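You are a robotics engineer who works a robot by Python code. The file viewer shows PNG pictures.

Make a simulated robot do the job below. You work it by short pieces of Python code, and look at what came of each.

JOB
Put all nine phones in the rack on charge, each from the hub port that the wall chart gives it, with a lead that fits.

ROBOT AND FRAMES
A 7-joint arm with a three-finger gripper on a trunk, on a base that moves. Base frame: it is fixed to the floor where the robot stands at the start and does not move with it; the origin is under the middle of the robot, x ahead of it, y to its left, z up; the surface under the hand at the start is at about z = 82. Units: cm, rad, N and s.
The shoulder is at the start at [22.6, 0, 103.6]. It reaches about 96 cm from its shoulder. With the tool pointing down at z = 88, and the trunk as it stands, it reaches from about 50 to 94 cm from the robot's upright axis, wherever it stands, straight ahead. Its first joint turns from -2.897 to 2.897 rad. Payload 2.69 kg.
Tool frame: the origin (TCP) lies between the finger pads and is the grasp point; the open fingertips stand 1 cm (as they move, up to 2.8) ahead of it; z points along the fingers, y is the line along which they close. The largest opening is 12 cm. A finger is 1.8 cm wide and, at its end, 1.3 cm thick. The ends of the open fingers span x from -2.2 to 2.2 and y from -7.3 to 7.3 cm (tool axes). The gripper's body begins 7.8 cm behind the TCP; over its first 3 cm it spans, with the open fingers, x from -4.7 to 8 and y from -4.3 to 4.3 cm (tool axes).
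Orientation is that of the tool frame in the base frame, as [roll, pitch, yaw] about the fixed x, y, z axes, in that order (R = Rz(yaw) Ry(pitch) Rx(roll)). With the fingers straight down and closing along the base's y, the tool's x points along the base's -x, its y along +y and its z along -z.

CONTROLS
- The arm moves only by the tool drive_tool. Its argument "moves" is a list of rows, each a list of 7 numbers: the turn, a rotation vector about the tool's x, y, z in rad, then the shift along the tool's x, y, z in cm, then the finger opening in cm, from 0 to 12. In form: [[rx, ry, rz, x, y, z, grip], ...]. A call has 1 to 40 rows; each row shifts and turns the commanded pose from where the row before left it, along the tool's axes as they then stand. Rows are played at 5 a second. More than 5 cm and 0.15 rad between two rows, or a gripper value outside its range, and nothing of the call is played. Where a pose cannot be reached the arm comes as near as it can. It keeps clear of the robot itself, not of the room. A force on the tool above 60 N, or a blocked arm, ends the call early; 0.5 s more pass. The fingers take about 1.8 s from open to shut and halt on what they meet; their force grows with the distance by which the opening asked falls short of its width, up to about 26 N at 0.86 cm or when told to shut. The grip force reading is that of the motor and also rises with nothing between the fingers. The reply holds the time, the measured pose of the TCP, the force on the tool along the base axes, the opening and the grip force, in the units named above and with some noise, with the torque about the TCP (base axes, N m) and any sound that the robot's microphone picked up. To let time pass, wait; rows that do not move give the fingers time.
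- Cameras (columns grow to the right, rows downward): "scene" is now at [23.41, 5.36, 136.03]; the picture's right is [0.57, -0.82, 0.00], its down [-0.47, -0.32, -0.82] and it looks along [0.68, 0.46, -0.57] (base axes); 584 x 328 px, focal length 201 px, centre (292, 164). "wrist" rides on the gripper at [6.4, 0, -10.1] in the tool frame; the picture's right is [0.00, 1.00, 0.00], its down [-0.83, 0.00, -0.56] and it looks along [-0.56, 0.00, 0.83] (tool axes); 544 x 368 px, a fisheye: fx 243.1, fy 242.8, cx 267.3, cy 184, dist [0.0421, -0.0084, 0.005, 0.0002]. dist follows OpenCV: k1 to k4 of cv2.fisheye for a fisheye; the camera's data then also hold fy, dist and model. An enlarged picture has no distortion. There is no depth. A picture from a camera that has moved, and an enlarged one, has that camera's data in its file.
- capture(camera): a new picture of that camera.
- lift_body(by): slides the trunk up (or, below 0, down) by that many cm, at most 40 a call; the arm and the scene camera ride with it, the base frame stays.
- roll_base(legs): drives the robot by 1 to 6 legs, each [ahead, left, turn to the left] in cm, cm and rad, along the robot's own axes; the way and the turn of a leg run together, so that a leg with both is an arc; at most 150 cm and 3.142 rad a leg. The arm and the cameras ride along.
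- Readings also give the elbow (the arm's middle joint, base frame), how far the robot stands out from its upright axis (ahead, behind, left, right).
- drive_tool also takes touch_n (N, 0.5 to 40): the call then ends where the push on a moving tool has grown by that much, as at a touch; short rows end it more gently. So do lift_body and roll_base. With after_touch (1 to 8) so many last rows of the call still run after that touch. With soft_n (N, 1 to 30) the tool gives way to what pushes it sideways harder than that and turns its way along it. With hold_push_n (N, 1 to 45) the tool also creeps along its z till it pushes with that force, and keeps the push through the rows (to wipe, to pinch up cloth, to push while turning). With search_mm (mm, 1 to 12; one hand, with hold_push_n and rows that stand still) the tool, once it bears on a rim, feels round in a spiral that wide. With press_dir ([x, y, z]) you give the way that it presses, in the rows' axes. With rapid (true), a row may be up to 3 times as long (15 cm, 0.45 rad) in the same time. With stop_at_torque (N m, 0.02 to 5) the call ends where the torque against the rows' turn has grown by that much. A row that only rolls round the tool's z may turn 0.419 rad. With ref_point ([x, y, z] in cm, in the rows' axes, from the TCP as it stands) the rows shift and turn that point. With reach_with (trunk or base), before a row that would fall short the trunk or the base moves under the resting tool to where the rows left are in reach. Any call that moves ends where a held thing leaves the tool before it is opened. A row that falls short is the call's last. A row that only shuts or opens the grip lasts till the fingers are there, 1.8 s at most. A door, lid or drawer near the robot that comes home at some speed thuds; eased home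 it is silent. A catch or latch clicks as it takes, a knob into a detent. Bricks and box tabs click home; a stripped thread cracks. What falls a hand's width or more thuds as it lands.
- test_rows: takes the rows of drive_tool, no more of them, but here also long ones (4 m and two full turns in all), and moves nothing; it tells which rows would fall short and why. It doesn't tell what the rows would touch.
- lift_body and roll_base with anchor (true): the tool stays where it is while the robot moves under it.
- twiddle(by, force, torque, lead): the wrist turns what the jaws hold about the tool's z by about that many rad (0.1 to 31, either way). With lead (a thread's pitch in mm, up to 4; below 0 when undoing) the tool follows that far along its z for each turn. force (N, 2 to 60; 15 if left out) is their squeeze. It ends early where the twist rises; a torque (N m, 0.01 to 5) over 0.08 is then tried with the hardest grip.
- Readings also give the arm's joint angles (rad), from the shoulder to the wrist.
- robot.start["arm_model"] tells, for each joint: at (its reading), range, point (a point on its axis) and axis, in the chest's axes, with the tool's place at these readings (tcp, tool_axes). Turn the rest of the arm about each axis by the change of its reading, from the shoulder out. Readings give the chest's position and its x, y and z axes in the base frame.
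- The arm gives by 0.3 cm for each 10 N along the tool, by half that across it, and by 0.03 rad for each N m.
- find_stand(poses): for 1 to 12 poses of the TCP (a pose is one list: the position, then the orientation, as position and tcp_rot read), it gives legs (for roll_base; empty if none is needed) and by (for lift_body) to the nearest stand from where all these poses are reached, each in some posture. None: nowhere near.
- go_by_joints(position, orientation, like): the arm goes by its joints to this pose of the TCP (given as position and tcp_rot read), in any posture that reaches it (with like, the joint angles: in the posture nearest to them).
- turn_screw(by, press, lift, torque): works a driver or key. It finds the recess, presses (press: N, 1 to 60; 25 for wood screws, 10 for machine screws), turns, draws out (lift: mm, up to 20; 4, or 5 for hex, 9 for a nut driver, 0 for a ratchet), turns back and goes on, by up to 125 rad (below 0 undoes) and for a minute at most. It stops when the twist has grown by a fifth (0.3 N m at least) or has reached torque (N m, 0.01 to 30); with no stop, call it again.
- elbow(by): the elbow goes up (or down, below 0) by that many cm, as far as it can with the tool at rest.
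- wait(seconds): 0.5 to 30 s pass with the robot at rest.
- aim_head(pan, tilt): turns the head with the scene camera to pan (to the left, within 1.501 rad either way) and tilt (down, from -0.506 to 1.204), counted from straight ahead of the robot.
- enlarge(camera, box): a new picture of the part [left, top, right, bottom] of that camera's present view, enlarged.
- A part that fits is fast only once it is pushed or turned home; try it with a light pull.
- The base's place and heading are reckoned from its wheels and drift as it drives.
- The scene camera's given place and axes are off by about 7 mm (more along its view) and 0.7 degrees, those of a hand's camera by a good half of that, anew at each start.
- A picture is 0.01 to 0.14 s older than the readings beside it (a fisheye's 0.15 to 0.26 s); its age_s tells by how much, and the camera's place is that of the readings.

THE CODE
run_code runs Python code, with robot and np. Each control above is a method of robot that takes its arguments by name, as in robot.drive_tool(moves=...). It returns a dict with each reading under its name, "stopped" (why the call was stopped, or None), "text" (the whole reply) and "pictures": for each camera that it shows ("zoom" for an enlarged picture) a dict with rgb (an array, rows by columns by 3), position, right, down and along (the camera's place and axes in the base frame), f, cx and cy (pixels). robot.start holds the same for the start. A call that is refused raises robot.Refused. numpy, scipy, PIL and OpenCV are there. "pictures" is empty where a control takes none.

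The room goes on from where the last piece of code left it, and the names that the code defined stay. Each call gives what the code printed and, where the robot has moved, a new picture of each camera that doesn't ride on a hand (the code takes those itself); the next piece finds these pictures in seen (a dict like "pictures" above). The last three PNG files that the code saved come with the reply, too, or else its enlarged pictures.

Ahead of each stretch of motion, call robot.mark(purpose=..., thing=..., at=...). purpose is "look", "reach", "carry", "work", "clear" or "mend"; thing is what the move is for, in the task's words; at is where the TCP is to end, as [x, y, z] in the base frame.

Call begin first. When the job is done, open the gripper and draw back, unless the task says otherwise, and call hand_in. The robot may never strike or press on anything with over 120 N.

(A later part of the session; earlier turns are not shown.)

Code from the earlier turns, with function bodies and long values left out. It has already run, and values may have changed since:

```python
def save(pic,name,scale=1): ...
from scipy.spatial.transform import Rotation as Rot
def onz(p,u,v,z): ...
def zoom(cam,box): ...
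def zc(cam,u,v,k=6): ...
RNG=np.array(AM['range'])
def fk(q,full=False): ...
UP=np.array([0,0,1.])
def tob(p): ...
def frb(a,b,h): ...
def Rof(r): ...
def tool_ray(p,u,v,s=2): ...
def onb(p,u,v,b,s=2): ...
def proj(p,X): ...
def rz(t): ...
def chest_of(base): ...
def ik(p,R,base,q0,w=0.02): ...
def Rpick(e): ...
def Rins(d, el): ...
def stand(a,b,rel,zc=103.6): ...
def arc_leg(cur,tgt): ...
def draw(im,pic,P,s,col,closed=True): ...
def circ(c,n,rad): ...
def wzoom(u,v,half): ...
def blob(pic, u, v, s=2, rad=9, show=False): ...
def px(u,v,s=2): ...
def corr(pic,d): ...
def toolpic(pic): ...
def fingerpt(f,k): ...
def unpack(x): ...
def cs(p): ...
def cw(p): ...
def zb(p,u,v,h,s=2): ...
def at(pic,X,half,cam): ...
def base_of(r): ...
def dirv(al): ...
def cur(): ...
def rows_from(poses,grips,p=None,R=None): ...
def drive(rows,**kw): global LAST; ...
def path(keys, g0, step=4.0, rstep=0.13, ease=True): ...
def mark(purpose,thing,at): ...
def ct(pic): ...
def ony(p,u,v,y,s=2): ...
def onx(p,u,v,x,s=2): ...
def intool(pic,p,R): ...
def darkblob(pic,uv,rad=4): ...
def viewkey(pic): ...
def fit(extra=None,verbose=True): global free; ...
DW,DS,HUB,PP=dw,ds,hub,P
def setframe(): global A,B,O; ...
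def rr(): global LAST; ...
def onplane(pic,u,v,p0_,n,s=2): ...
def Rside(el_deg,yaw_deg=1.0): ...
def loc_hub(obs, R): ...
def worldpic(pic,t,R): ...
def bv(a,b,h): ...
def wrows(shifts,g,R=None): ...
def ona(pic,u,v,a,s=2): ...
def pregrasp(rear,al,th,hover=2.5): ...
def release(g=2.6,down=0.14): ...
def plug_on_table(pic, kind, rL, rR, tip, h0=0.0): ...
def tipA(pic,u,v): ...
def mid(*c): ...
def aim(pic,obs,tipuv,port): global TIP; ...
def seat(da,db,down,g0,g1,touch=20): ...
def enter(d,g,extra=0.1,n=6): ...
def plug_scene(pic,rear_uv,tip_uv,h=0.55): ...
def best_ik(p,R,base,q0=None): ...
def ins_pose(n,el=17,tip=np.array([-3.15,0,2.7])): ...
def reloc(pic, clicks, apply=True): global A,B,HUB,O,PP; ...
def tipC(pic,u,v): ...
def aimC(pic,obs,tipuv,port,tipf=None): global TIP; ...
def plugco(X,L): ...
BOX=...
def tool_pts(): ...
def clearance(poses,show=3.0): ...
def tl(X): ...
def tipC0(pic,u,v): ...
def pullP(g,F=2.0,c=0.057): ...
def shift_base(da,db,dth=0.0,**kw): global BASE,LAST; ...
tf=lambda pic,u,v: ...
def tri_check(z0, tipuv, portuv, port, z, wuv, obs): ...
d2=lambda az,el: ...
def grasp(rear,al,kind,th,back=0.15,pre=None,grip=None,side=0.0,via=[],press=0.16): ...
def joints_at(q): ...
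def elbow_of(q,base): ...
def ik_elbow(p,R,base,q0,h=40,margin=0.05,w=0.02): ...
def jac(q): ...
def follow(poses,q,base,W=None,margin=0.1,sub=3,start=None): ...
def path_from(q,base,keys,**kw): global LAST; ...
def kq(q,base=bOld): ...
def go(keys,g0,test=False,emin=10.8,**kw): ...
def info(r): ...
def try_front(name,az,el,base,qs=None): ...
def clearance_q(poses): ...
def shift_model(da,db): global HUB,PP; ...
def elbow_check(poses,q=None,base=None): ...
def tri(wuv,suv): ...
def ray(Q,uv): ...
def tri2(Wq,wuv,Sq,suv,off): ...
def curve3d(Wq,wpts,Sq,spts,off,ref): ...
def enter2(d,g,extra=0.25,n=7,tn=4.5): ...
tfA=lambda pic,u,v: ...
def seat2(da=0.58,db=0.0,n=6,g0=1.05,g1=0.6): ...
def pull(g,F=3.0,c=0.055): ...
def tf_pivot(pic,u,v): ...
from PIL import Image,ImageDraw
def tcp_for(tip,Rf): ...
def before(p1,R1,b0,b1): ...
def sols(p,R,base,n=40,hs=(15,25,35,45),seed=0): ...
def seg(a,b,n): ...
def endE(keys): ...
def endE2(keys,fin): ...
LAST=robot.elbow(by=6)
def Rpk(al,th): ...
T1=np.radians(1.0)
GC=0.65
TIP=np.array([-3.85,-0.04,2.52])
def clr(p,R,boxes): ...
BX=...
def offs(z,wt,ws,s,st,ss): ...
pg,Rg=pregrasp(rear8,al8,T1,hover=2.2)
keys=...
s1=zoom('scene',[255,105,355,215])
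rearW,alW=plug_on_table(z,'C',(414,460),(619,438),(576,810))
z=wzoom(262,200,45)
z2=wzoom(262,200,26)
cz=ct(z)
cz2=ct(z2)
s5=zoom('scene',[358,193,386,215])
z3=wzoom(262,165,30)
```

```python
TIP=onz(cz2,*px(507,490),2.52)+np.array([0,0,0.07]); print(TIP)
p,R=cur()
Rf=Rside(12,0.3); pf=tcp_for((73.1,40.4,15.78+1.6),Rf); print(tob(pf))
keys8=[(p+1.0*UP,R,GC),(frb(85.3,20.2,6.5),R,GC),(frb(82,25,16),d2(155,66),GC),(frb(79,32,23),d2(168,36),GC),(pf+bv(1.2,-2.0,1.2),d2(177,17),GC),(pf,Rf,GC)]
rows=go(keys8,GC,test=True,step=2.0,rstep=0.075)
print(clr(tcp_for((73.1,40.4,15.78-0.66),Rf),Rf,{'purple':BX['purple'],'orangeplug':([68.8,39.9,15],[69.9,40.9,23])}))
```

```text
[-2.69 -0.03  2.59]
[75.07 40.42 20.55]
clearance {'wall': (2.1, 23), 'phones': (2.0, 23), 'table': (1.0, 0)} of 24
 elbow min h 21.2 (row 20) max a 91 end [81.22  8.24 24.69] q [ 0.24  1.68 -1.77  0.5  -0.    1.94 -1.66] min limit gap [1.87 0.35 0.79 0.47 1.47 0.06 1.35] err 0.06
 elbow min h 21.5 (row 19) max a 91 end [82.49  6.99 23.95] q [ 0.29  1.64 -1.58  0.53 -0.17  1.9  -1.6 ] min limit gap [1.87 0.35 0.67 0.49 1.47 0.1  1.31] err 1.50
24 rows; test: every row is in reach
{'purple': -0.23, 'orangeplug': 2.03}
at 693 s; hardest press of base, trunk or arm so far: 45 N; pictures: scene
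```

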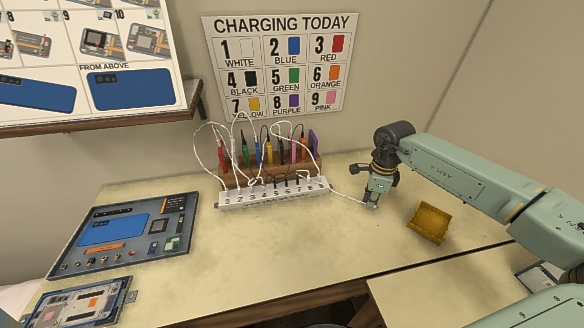

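```python
ext=wrows([(0,0,-1.2),(0.7,0,-0.8),(0,0,-1.0),(0.5,0.5,0),(4,-1,2)],GC,Rf)
print(robot.test_rows(moves=rows+ext)['text'])
print(RNG)
poses,gr=path(keys8,GC,step=2.0,rstep=0.075)
poses+= [(pf+bv(0,0,-1.2),Rf),(pf+bv(0.7,0,-2.0),Rf),(pf+bv(0.7,0,-3.0),Rf)]
o=follow(poses,np.array(LAST['joint angles']),base_of(LAST),margin=np.array([.08,.08,.08,.03,.08,.08,.08]))
for x in o[-12:]: print(x[0],x[1],round(x[2],2))
```

```text
would fall short: row 28, 29 (row 28: joint 6 at its end (1 is at the shoulder); short by 0.5 cm and 0.0 rad; no clear posture reaches the last pose from here; it does with the base 10.0 cm ahead and 0.0 to the left; it does with the tool turned by [0.087, -0.052, -0.506] rad about the base axes; with reach_with the robot looks for a place from which the rows are in reach)
[[-2.86  2.86]
 [-1.15  2.16]
 [-2.57  2.57]
 [ 0.03  2.57]
 [-2.86  2.86]
 [-2.01  2.01]
 [-3.    3.  ]]
[ 0.68  1.6  -1.17  1.21 -0.76  1.73 -1.2 ] [89.8  -5.26 24.1 ] 0.0
[ 0.63  1.58 -1.16  1.15 -0.73  1.75 -1.23] [89.26 -3.71 23.34] 0.01
[ 0.58  1.56 -1.16  1.07 -0.7   1.78 -1.27] [88.52 -1.94 22.64] 0.01
[ 0.52  1.54 -1.15  0.98 -0.67  1.81 -1.3 ] [87.57 -0.04 22.03] 0.0
[ 0.46  1.53 -1.14  0.88 -0.64  1.84 -1.34] [86.39  2.   21.51] 0.0
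[ 0.38  1.52 -1.13  0.77 -0.62  1.88 -1.39] [84.89  4.19 21.15] 0.0
[ 0.31  1.55 -1.25  0.62 -0.48  1.92 -1.48] [83.1   6.43 22.02] 0.0
[ 0.26  1.69 -1.78  0.54 -0.    1.93 -1.66] [81.75  7.64 25.13] 0.02
[ 0.24  1.68 -1.77  0.5  -0.    1.94 -1.66] [81.22  8.24 24.69] 0.06
[ 0.24  1.66 -1.78  0.5  -0.01  1.94 -1.67] [81.24  8.29 24.11] 0.01
[ 0.22  1.64 -1.76  0.45 -0.03  1.97 -1.68] [80.9   8.67 23.44] 0.21
[ 0.21  1.64 -1.81  0.43 -0.    1.98 -1.71] [80.61  8.98 23.06] 0.04
at 693 s; hardest press of base, trunk or arm so far: 45 N; pictures: scene
```

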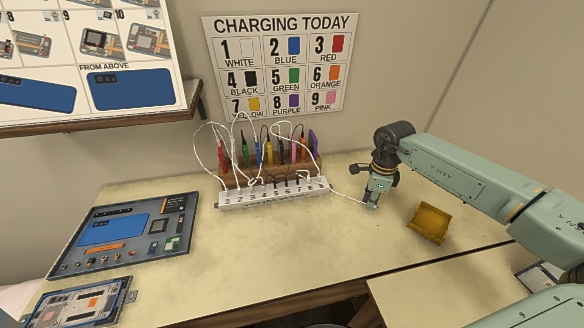

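```python
TIP=np.array([-2.92,-0.03,2.6])
p,R=cur()
for el,yaw in [(12,2),(6,2),(6,3),(2,3),(2,2)]:
    Rf=Rside(el,yaw); pf=tcp_for((73.1,40.4,15.78+1.4),Rf)
    keys8=[(p+1.0*UP,R,GC),(frb(85.3,20.2,6.5),R,GC),(frb(82,25,16),d2(155,64),GC),(frb(79,32,23),d2(167,32),GC),(pf+bv(1.0,-2.0,1.2),d2(175,el+5),GC),(pf,Rf,GC)]
    poses,gr=path(keys8,GC,step=2.0,rstep=0.075); rows=rows_from(poses,gr)
    arc=2.9*np.sin(np.radians(max(el-2,0)))
    ext=wrows([(0,0,-1.4),(arc,0,-0.6),(0,0,-0.7),(0.3,0.3,0),(0.3,0.3,0),(0.3,0.3,0)],GC,Rf)
    poses+=[(pf+bv(0,0,-1.4),Rf),(pf+bv(arc,0,-2.0),Rf),(pf+bv(arc,0,-2.7),Rf)]
    o=follow(poses,np.array(LAST['joint angles']),base_of(LAST),margin=np.array([.08,.08,.08,.03,.08,.08,.08]))
    print(el,yaw,len(rows),tob(pf),o[-1][0],o[-1][1],robot.test_rows(moves=rows+ext)['text'][:130])
    print('   ',clr(pf+bv(arc,0,-2.06),Rf,{'purple':BX['purple'],'wall':BOX['wall'],'rack':BOX['rack']}))
```

```text
12 2 24 [75.04 40.36 20.58] [ 0.28  1.53 -1.35  0.56 -0.4   1.92 -1.56] [82.3   7.3  20.71] every row is in reach
    {'purple': -0.01, 'wall': 2.59, 'rack': 8.19}
6 2 25 [75.38 40.35 20.36] [ 0.27  1.53 -1.49  0.52 -0.21  1.92 -1.6 ] [82.03  7.57 20.29] would fall short: row 31 (row 31: joint 6 at its end (1 is at the shoulder); short by 0.4 cm and 0.0 rad; no clear posture reaches
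    {'purple': 0.02, 'wall': 2.62, 'rack': 8.22}
6 3 25 [75.38 40.31 20.36] [ 0.27  1.42 -1.1   0.58 -0.55  1.92 -1.49] [82.16  7.15 17.58] every row is in reach
    {'purple': 0.02, 'wall': 2.8, 'rack': 8.22}
2 3 26 [75.59 40.3  20.19] [ 0.27  1.4  -1.11  0.56 -0.49  1.93 -1.49] [81.97  7.23 16.87] every row is in reach
    {'purple': 0.03, 'wall': 2.82, 'rack': 8.23}
2 2 26 [75.6  40.34 20.19] [ 0.26  1.55 -1.65  0.5  -0.    1.93 -1.65] [81.81  7.8  20.34] would fall short: row 32 (row 32: joint 6 at its end (1 is at the shoulder); short by 0.5 cm and 0.0 rad; no clear posture reaches
    {'purple': 0.03, 'wall': 2.64, 'rack': 8.23}
at 693 s; hardest press of base, trunk or arm so far: 45 N; pictures: scene
```

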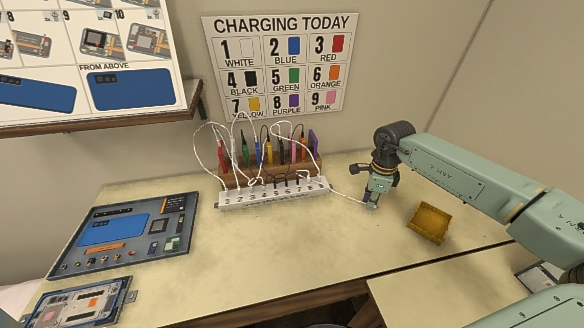

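```python
el,yaw=4,2.2
p,R=cur(); Rf=Rside(el,yaw); pf=tcp_for((73.1,40.4,15.78+1.5),Rf)
keys8=[(p+1.0*UP,R,GC),(frb(85.3,20.2,6.5),R,GC),(frb(82,25,16),d2(155,64),GC),(frb(79,32,23),d2(167,32),GC),(pf+bv(1.0,-2.0,1.2),d2(175,el+5),GC),(pf,Rf,GC)]
mark('carry',"port 8's small plug to the purple phone",pf)
r=go(keys8,GC,step=2.0,rstep=0.075); rr()
w=robot.capture(camera='wrist')['pictures']['wrist']; save(w,'w.png',2)
z=wzoom(262,200,45); save(z,'z.png',2)
s2=zoom('scene',[275,105,345,195]); save(s2,'s2.png',2)
```

```text
clearance {'wall': (2.7, 25), 'phones': (2.2, 25), 'table': (0.9, 0)} of 26
 elbow min h 18.5 (row 23) max a 91 end [82.25  7.37 21.05] q [ 0.28  1.55 -1.45  0.54 -0.17  1.92 -1.56] min limit gap [1.87 0.35 0.99 0.5  1.47 0.09 1.45] err 0.01
 elbow min h 18.7 (row 22) max a 91 end [82.85  6.71 21.39] q [ 0.3   1.56 -1.5   0.56 -0.14  1.89 -1.57] min limit gap [1.87 0.35 0.76 0.52 1.47 0.12 1.34] err 1.32
26 rows; test: every row is in reach
t 699.0 stopped None | tcp [75.45 40.22 20.65] z [-1.    0.04 -0.07] x [-0.07 -0.    1.  ] F [-0.72 -0.55  0.1 ] open 1.21 gf 15.5 q [ 0.26  1.44 -1.06  0.57 -0.53  1.94 -1.44] elbow [81.84  7.49 18.62]
at 699 s; hardest press of base, trunk or arm so far: 45 N; pictures: scene, w.png, z.png, s2.png
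```

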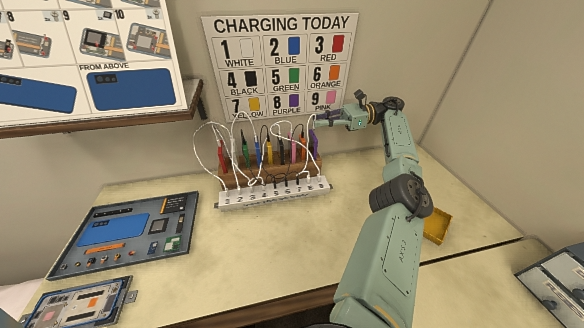

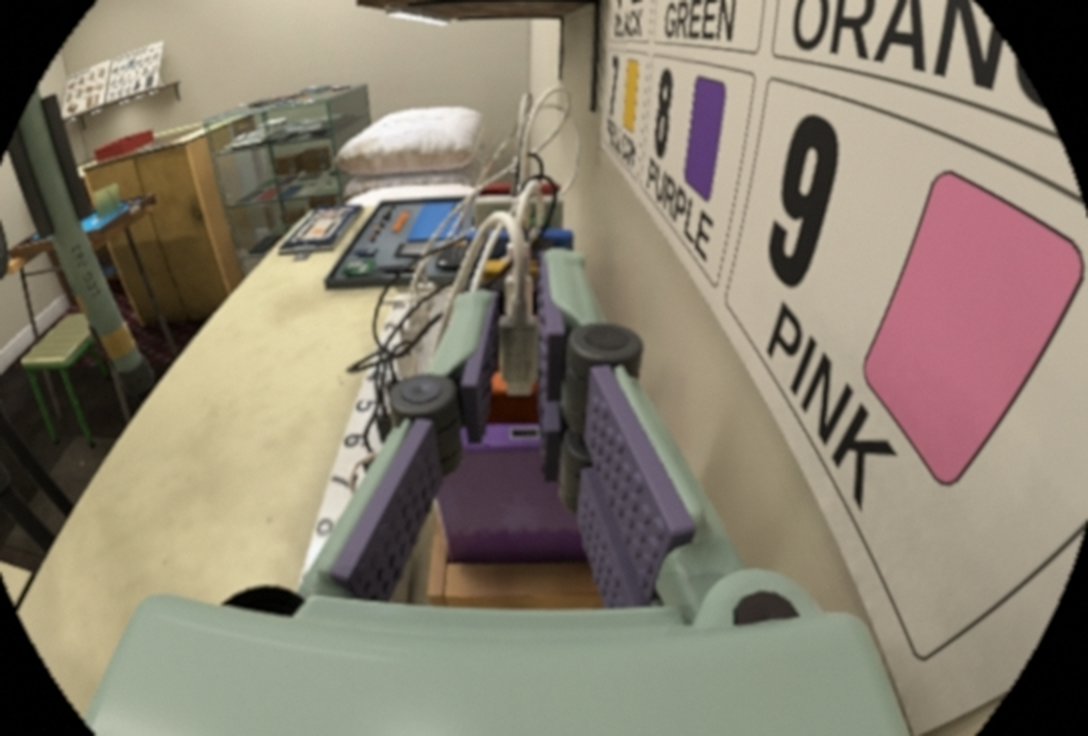

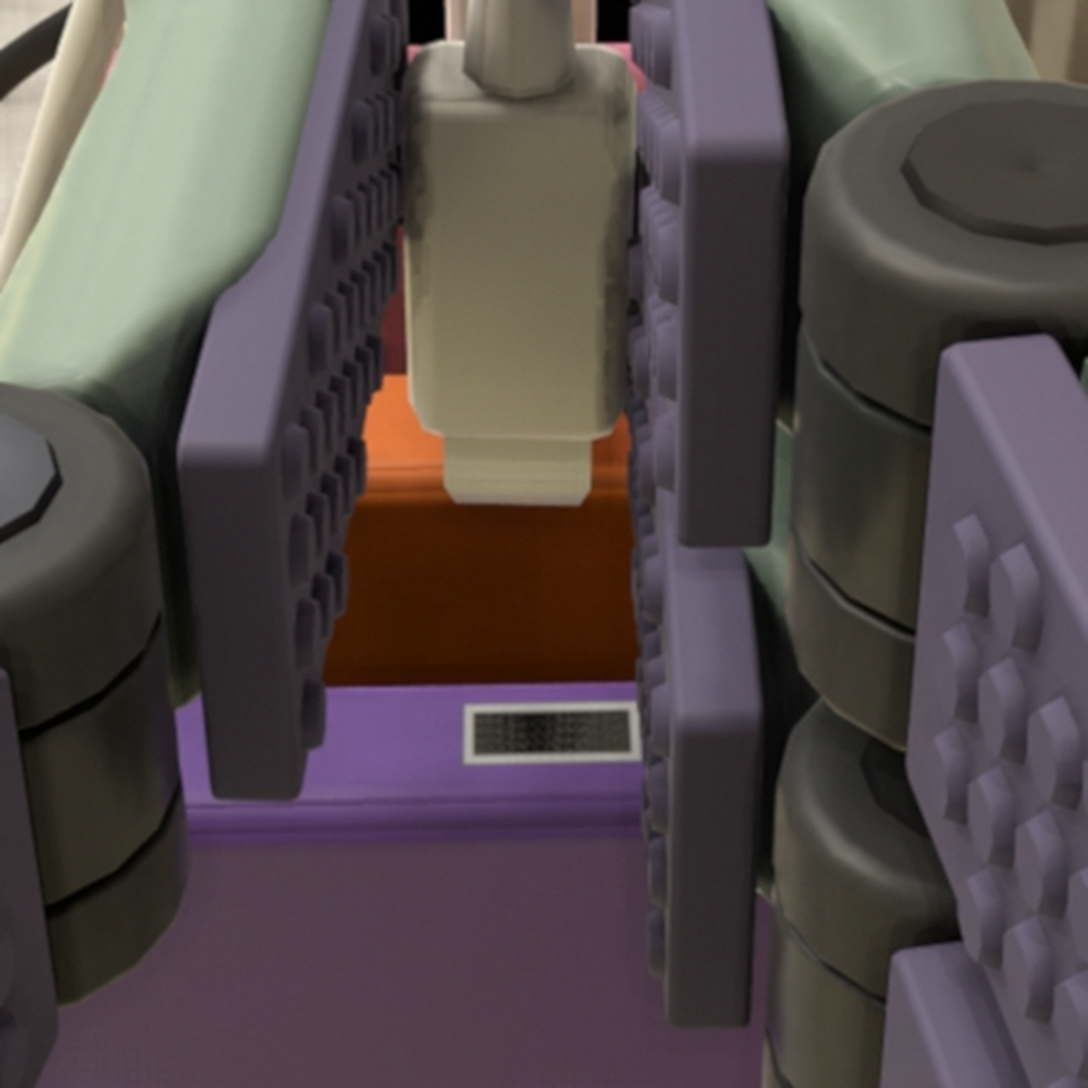

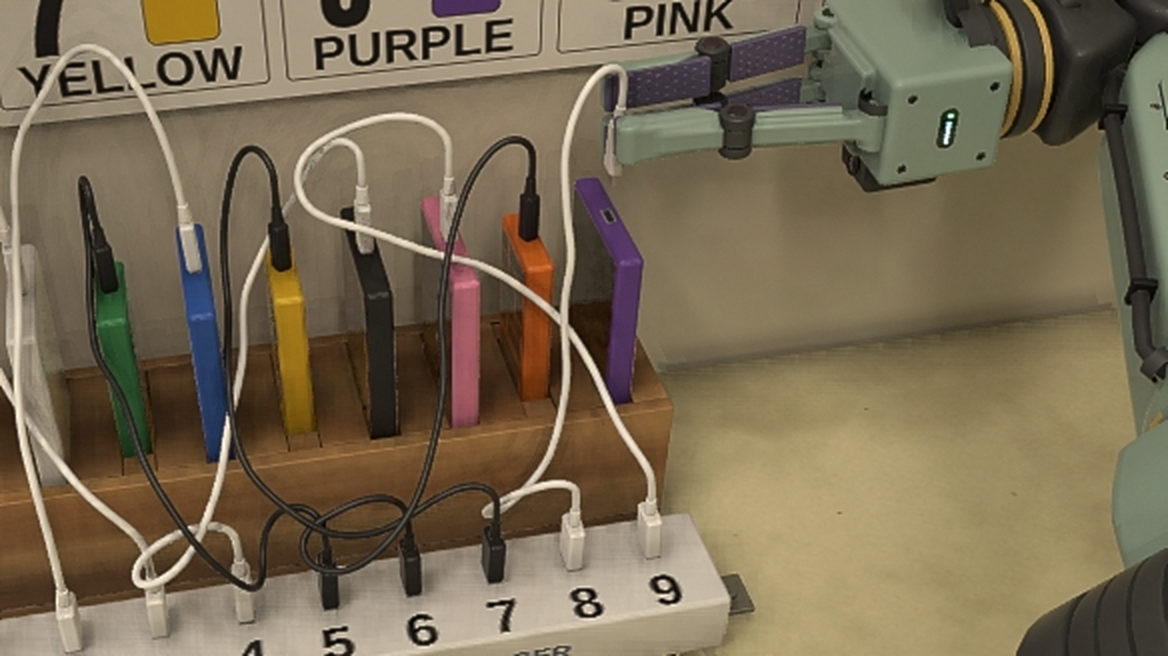

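```python
uv=proj(cs(robot.capture(camera='scene')['pictures']['scene']),PP['purple']); print(uv)
s3=zoom('scene',[uv[0]-9,uv[1]-14,uv[0]+9,uv[1]+4]); save(s3,'s3.png',2)
z=wzoom(262,205,26); save(z,'z.png',2)
```

```text
[313.11 134.41]
at 699 s; hardest press of base, trunk or arm so far: 45 N; pictures: s3.png, z.png
```

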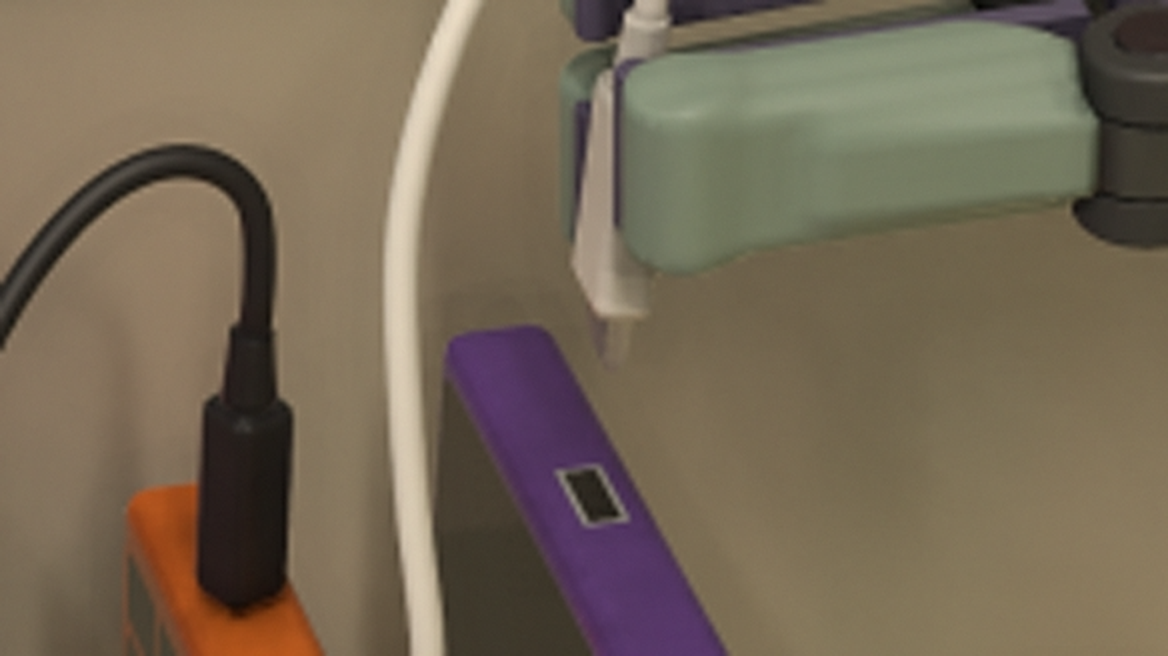

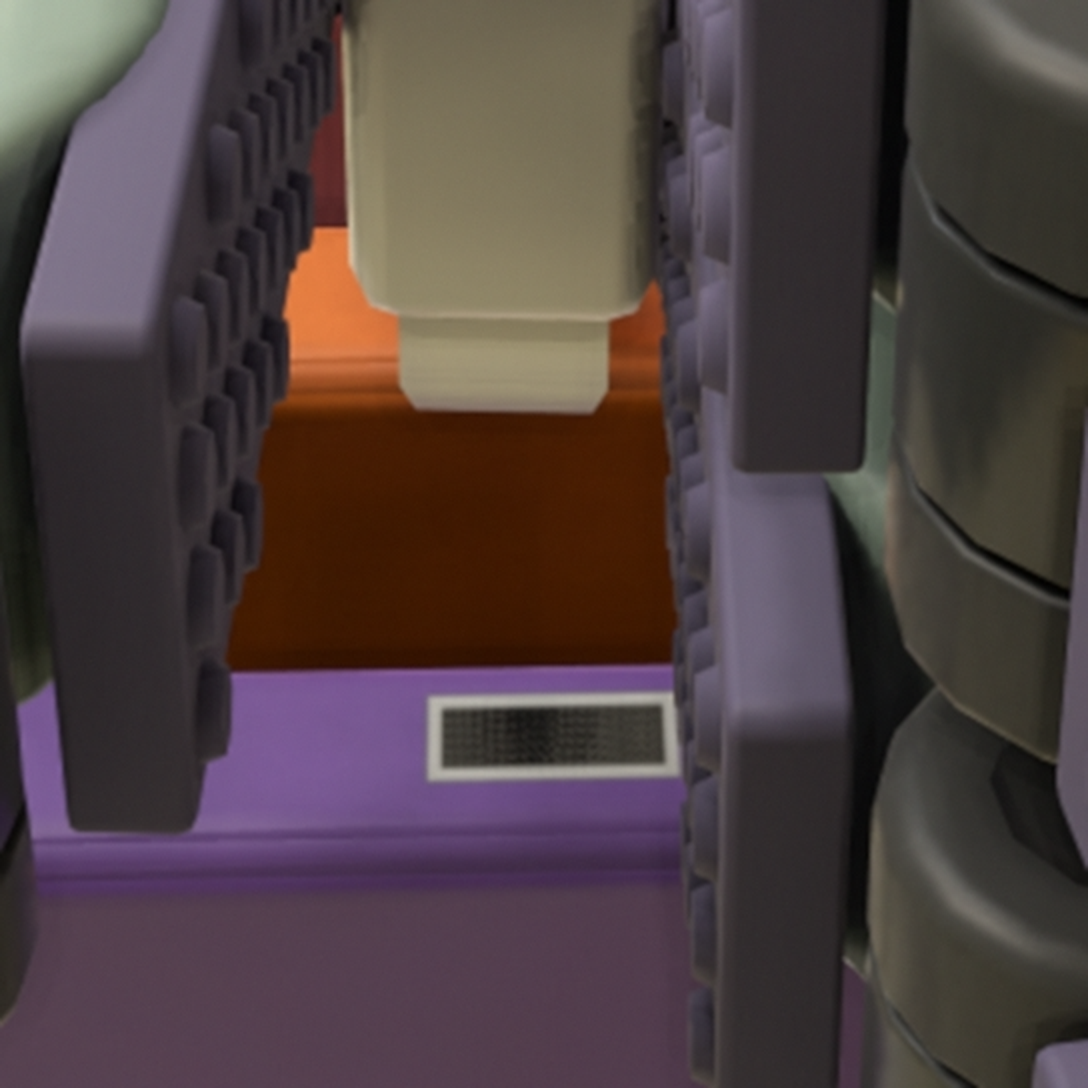

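```python
d=offs(z,(505,397),(552,736),s3,(607,349),(592,495))
p,R=cur(); T=p+R@TIP; S=T+bv(*d)
for el,yaw in [(3,0.5),(3,1.0),(3,1.4),(5,1.0)]:
    Rf=Rside(el,yaw); p1=S+0.55*UP-Rf@TIP
    rows=rows_from([(0.5*(p+p1),Rf),(p1,Rf)],[GC]*2)
    ext=wrows([(0,0,-0.6),(0,0,-0.7),(0,0,-0.6),(0.15,0.15,0),(0.15,0.15,0),(0.15,0.15,0)],GC,Rf)
    print(el,yaw,tob(p1),robot.test_rows(moves=rows+ext)['text'][:130])
```

```text
tip [73.1  40.31 17.52] offset a,b,h [ 0.04  0.18 -1.9 ] res [ 0.01  0.01  0.   -0.01] ow [ -1.34 -20.68] os [3.32 0.04]
3 0.5 [75.58 40.5  19.23] would fall short: row 6, 8 (row 6: joint 6 at its end (1 is at the shoulder); short by 0.3 cm and 0.0 rad; no clear posture reache
3 1.0 [75.58 40.48 19.23] would fall short: row 8 (row 8: joint 6 at its end (1 is at the shoulder); short by 0.5 cm and 0.0 rad; no clear posture reaches t
3 1.4 [75.58 40.47 19.23] would fall short: row 8 (row 8: joint 6 at its end (1 is at the shoulder); short by 0.4 cm and 0.0 rad; no clear posture reaches t
5 1.0 [75.47 40.48 19.31] would fall short: row 8 (row 8: joint 6 at its end (1 is at the shoulder); short by 0.4 cm and 0.0 rad; no clear posture reaches t
at 699 s; hardest press of base, trunk or arm so far: 45 N; pictures: scene
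```

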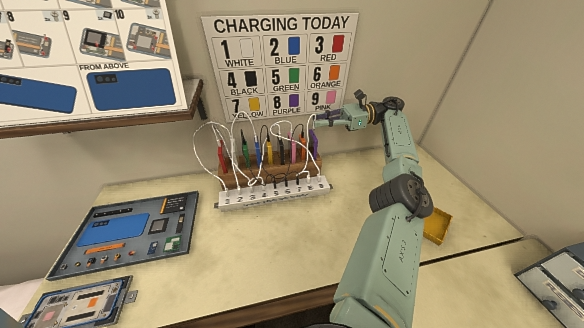

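```python
s6=zoom('scene',[uv[0]-5,uv[1]-17,uv[0]+7,uv[1]-1]); 
Sq=cs(s6); im=Image.fromarray(s6['rgb']).resize((s6['rgb'].shape[1]*3,s6['rgb'].shape[0]*3),Image.LANCZOS)
from PIL import ImageDraw
dr=ImageDraw.Draw(im)
for off in (-1.2,1.0):
    a_=proj(Sq,T+bv(off,0,0))*3; b_=proj(Sq,T+bv(off,0,3.5))*3; dr.line([tuple(a_),tuple(b_)],fill=(255,0,0),width=1); print((b_-a_))
im.crop((500,0,1250,984)).save('s6.png')
```

```text
[  31.71 -457.19]
[  42.66 -455.96]
at 699 s; hardest press of base, trunk or arm so far: 45 N; pictures: s6.png
```

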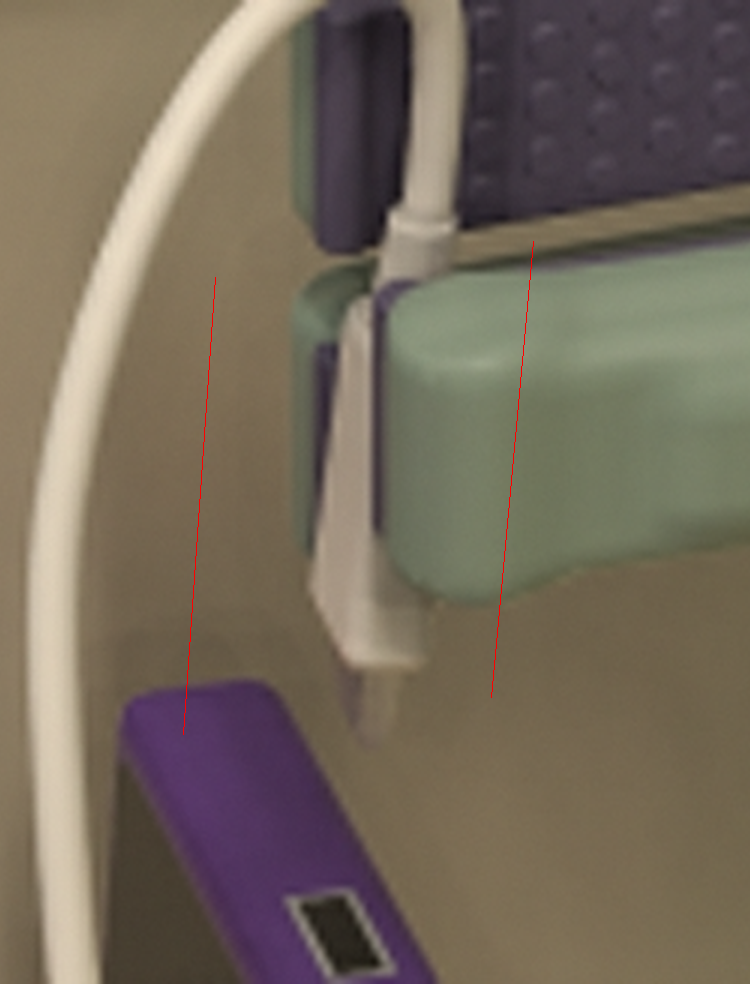

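```python
Rf=Rside(6.3,1.2); p1=S+0.5*UP-Rf@TIP
mark('work','plug the small lead into the purple phone',p1-1.15*UP)
Rm=R@Rot.from_rotvec(Rot.from_matrix(R.T@Rf).as_rotvec()*0.6).as_matrix()
rows=rows_from([(p+0.6*(p1-p),Rm),(p1+0.15*UP,Rf),(p1,Rf),(p1,Rf)],[GC]*4)
r=drive(rows); rr()
s3=zoom('scene',[uv[0]-9,uv[1]-14,uv[0]+9,uv[1]+4]); save(s3,'s3.png',2)
z=wzoom(262,205,26); save(z,'z.png',2)
```

```text
t 700.3 stopped None | tcp [75.36 40.55 19.2 ] z [-0.99  0.02 -0.1 ] x [-0.1  0.   1. ] F [ 0.6  -0.81  0.2 ] open 1.21 gf 15.2 q [ 0.2   1.46 -1.07  0.46 -0.56  2.   -1.49] elbow [80.78  9.   19.62]
at 701 s; hardest press of base, trunk or arm so far: 45 N; pictures: scene, s3.png, z.png
```

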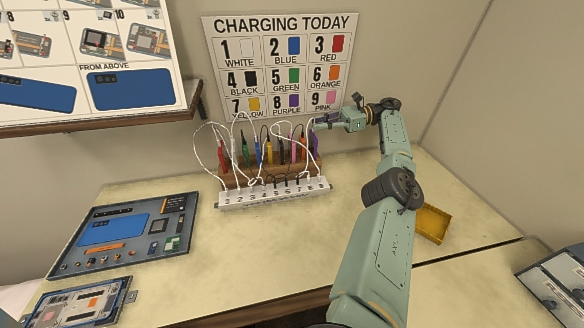

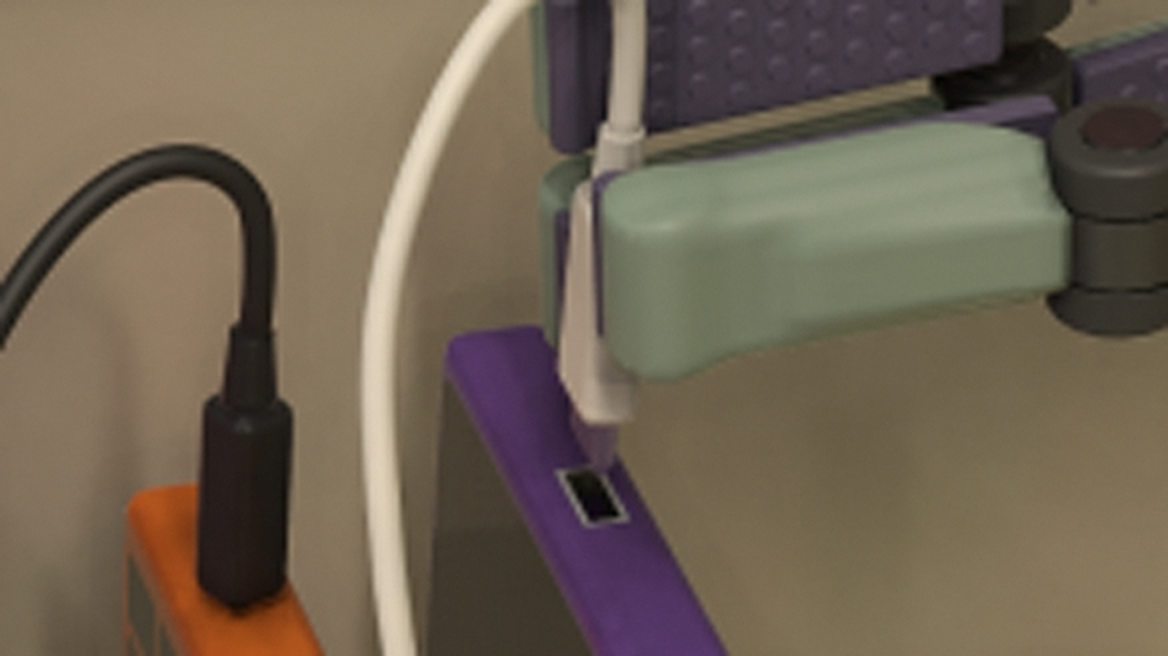

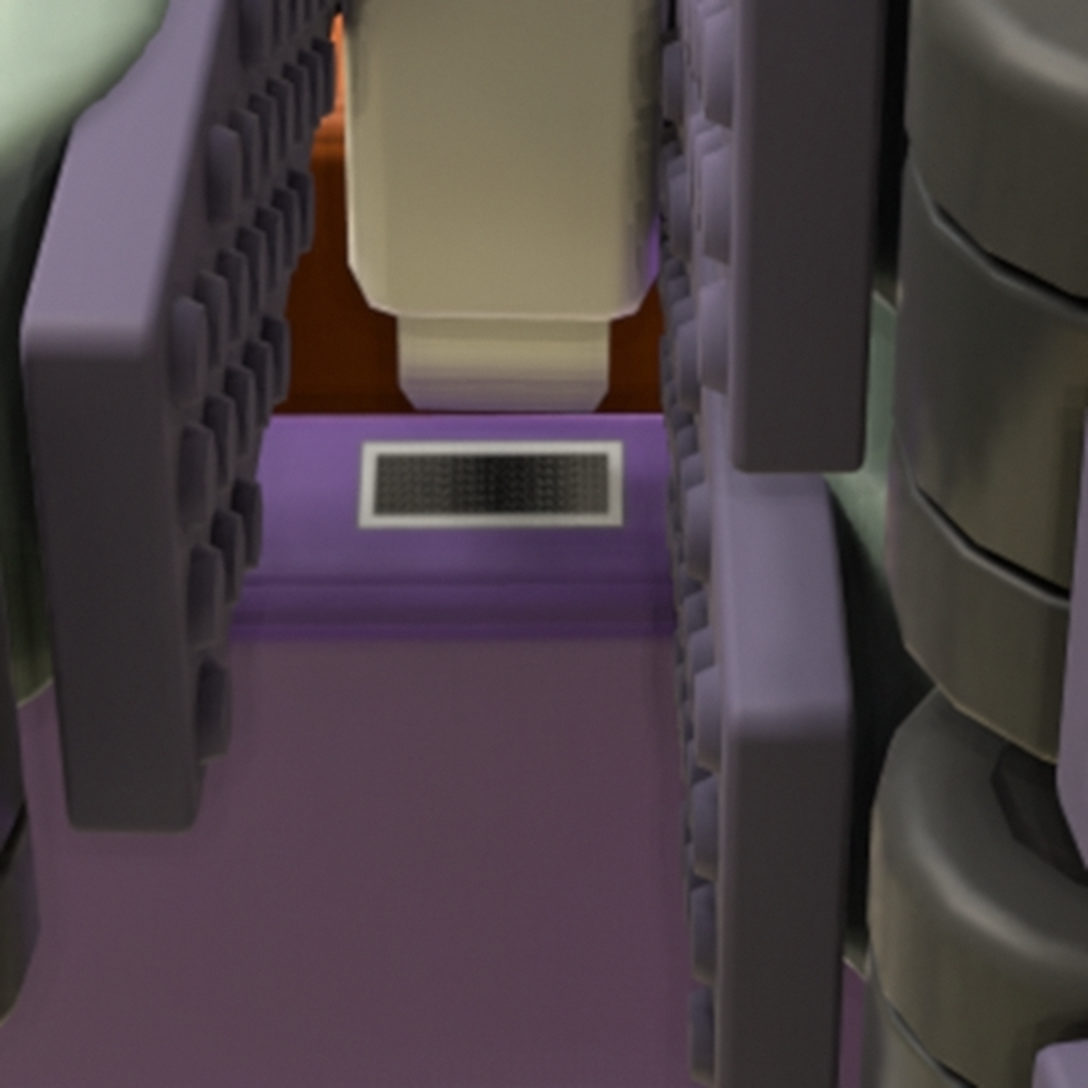

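```python
d=offs(z,(505,395),(492,485),s3,(591,450),(592,495))
rows=wrows([(d[0],d[1],-0.2)]+[(0,0,-0.15)]*9,GC)
print(robot.test_rows(moves=rows)['text'])
s7=zoom('scene',[uv[0]-4,uv[1]-6,uv[0]+4,uv[1]+2]); save(s7,'s7.png',2)
```

```text
tip [73.07 40.55 16.06] offset a,b,h [ 0.02 -0.07 -0.5 ] res [-0.01 -0.01 -0.01  0.01] ow [ -1.34 -21.68] os [ 5.06 -4.12]
every row is in reach
at 701 s; hardest press of base, trunk or arm so far: 45 N; pictures: scene, s7.png
```

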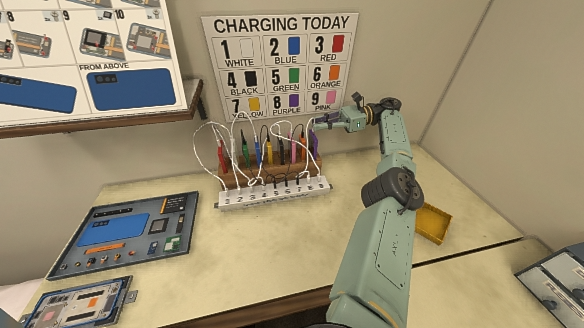

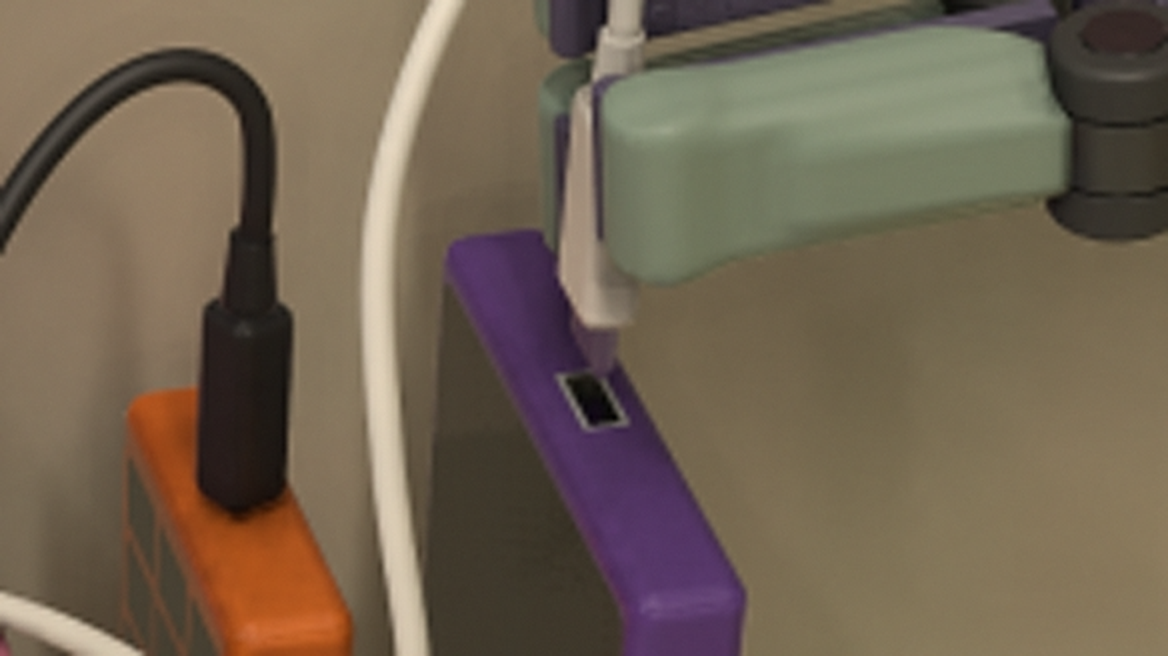

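```python
r=drive(wrows([(0.02,-0.06,-0.2),(0,0,-0.17),(0,0,-0.13),(0,0,-0.13),(0,0,-0.13),(0,0,-0.13),(0,0,0)],GC),touch_n=4.0); rr(); info(LAST)
s3=zoom('scene',[uv[0]-9,uv[1]-14,uv[0]+9,uv[1]+4]); save(s3,'s3.png',2)
z=wzoom(262,195,26); save(z,'z.png',2)
```

```text
t 702.6 stopped stopped in row 7: the force on the tool changed by as much as was asked; the commanded pose now lies on the row's line, as far along as the tool got | tcp [75.46 40.59 18.65] z [-0.99  0.02 -0.1 ] x [-0.1   0.    0.99] F [0.22 0.6  0.6 ] open 1.21 gf 15.5 q [ 0.21  1.45 -1.07  0.46 -0.56  2.   -1.5 ] elbow [80.64  8.88 19.16]
t 703.1 stopped None | tcp [75.47 40.6  18.66] z [-0.99  0.02 -0.1 ] x [-0.1   0.    0.99] F [ 0.05  1.08 -0.7 ] open 1.21 gf 15.2 q [ 0.21  1.45 -1.07  0.46 -0.56  2.   -1.5 ] elbow [80.64  8.88 19.16]
    ['mean force: [-0.08, 0.29, -0.16]']
at 703 s; hardest press of base, trunk or arm so far: 45 N; pictures: scene, s3.png, z.png
```

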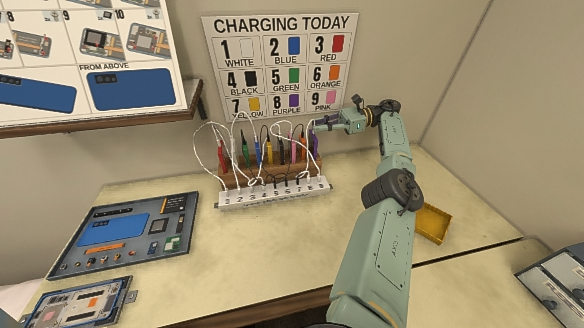

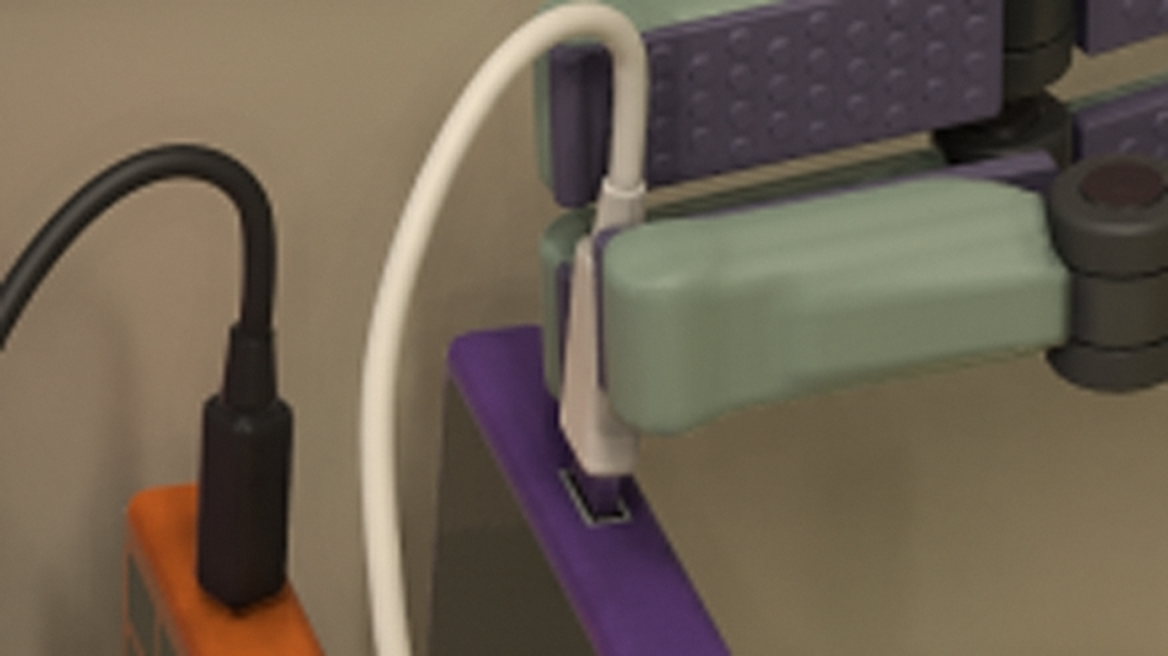

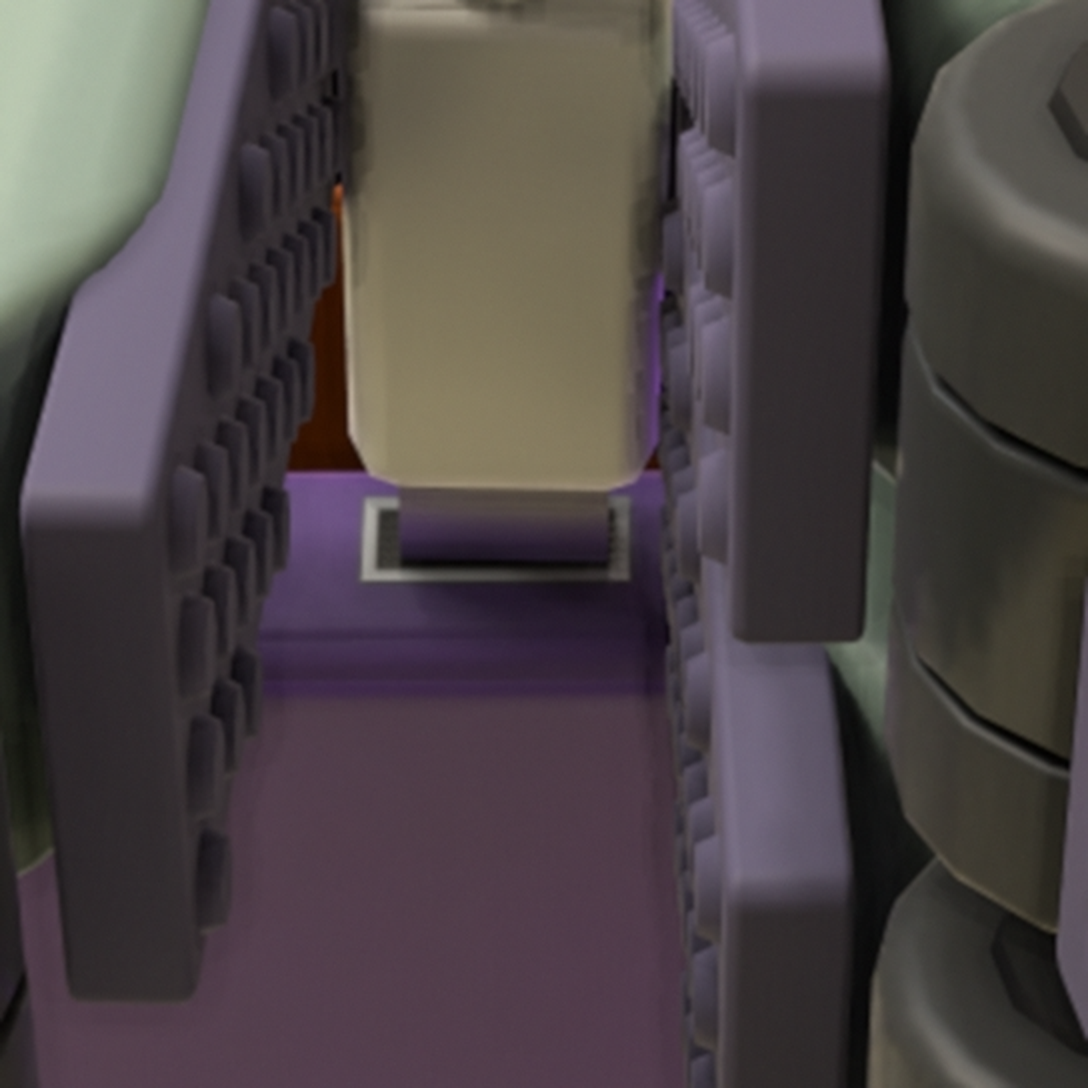

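```python
r=drive(wrows([(-0.03,-0.04,-0.12),(0,0,-0.13)],GC)+wrows([(0,0,0),(0,0,0)],0.2))
r=drive(wrows([(0,0,-0.13)]*7+[(0,0,0)],0.2),touch_n=9.0); rr(); info(LAST)
s3=zoom('scene',[uv[0]-9,uv[1]-14,uv[0]+9,uv[1]+4]); save(s3,'s3.png',2)
z=wzoom(262,190,30); save(z,'z.png',2)
```

```text
t 704.0 stopped None | tcp [75.45 40.59 18.65] z [-0.99  0.02 -0.1 ] x [-0.1 -0.   1. ] F [-0.34 -0.21  1.9 ] open 1.2 gf 25.8 q [ 0.21  1.45 -1.07  0.46 -0.56  2.   -1.51] elbow [80.64  8.88 19.16]
    ['mean force: [0.14, 0.32, 2.09]']
t 705.8 stopped None | tcp [75.48 40.42 18.19] z [-1.    0.02 -0.09] x [-0.09 -0.01  1.  ] F [ 0.1  -0.75 10.3 ] open 1.2 gf 25.8 q [ 0.2   1.44 -1.07  0.44 -0.56  2.01 -1.52] elbow [80.63  8.7  18.8 ]
    ['heard: snap']
t 706.3 stopped None | tcp [75.48 40.42 18.19] z [-1.    0.02 -0.09] x [-0.09 -0.01  1.  ] F [-0.27 -1.1  10.5 ] open 1.2 gf 26.1 q [ 0.2   1.44 -1.07  0.44 -0.56  2.01 -1.52] elbow [80.63  8.7  18.8 ]
    ['mean force: [-0.94, -0.65, 10.8]']
at 706 s; hardest press of base, trunk or arm so far: 45 N; pictures: scene, s3.png, z.png
```

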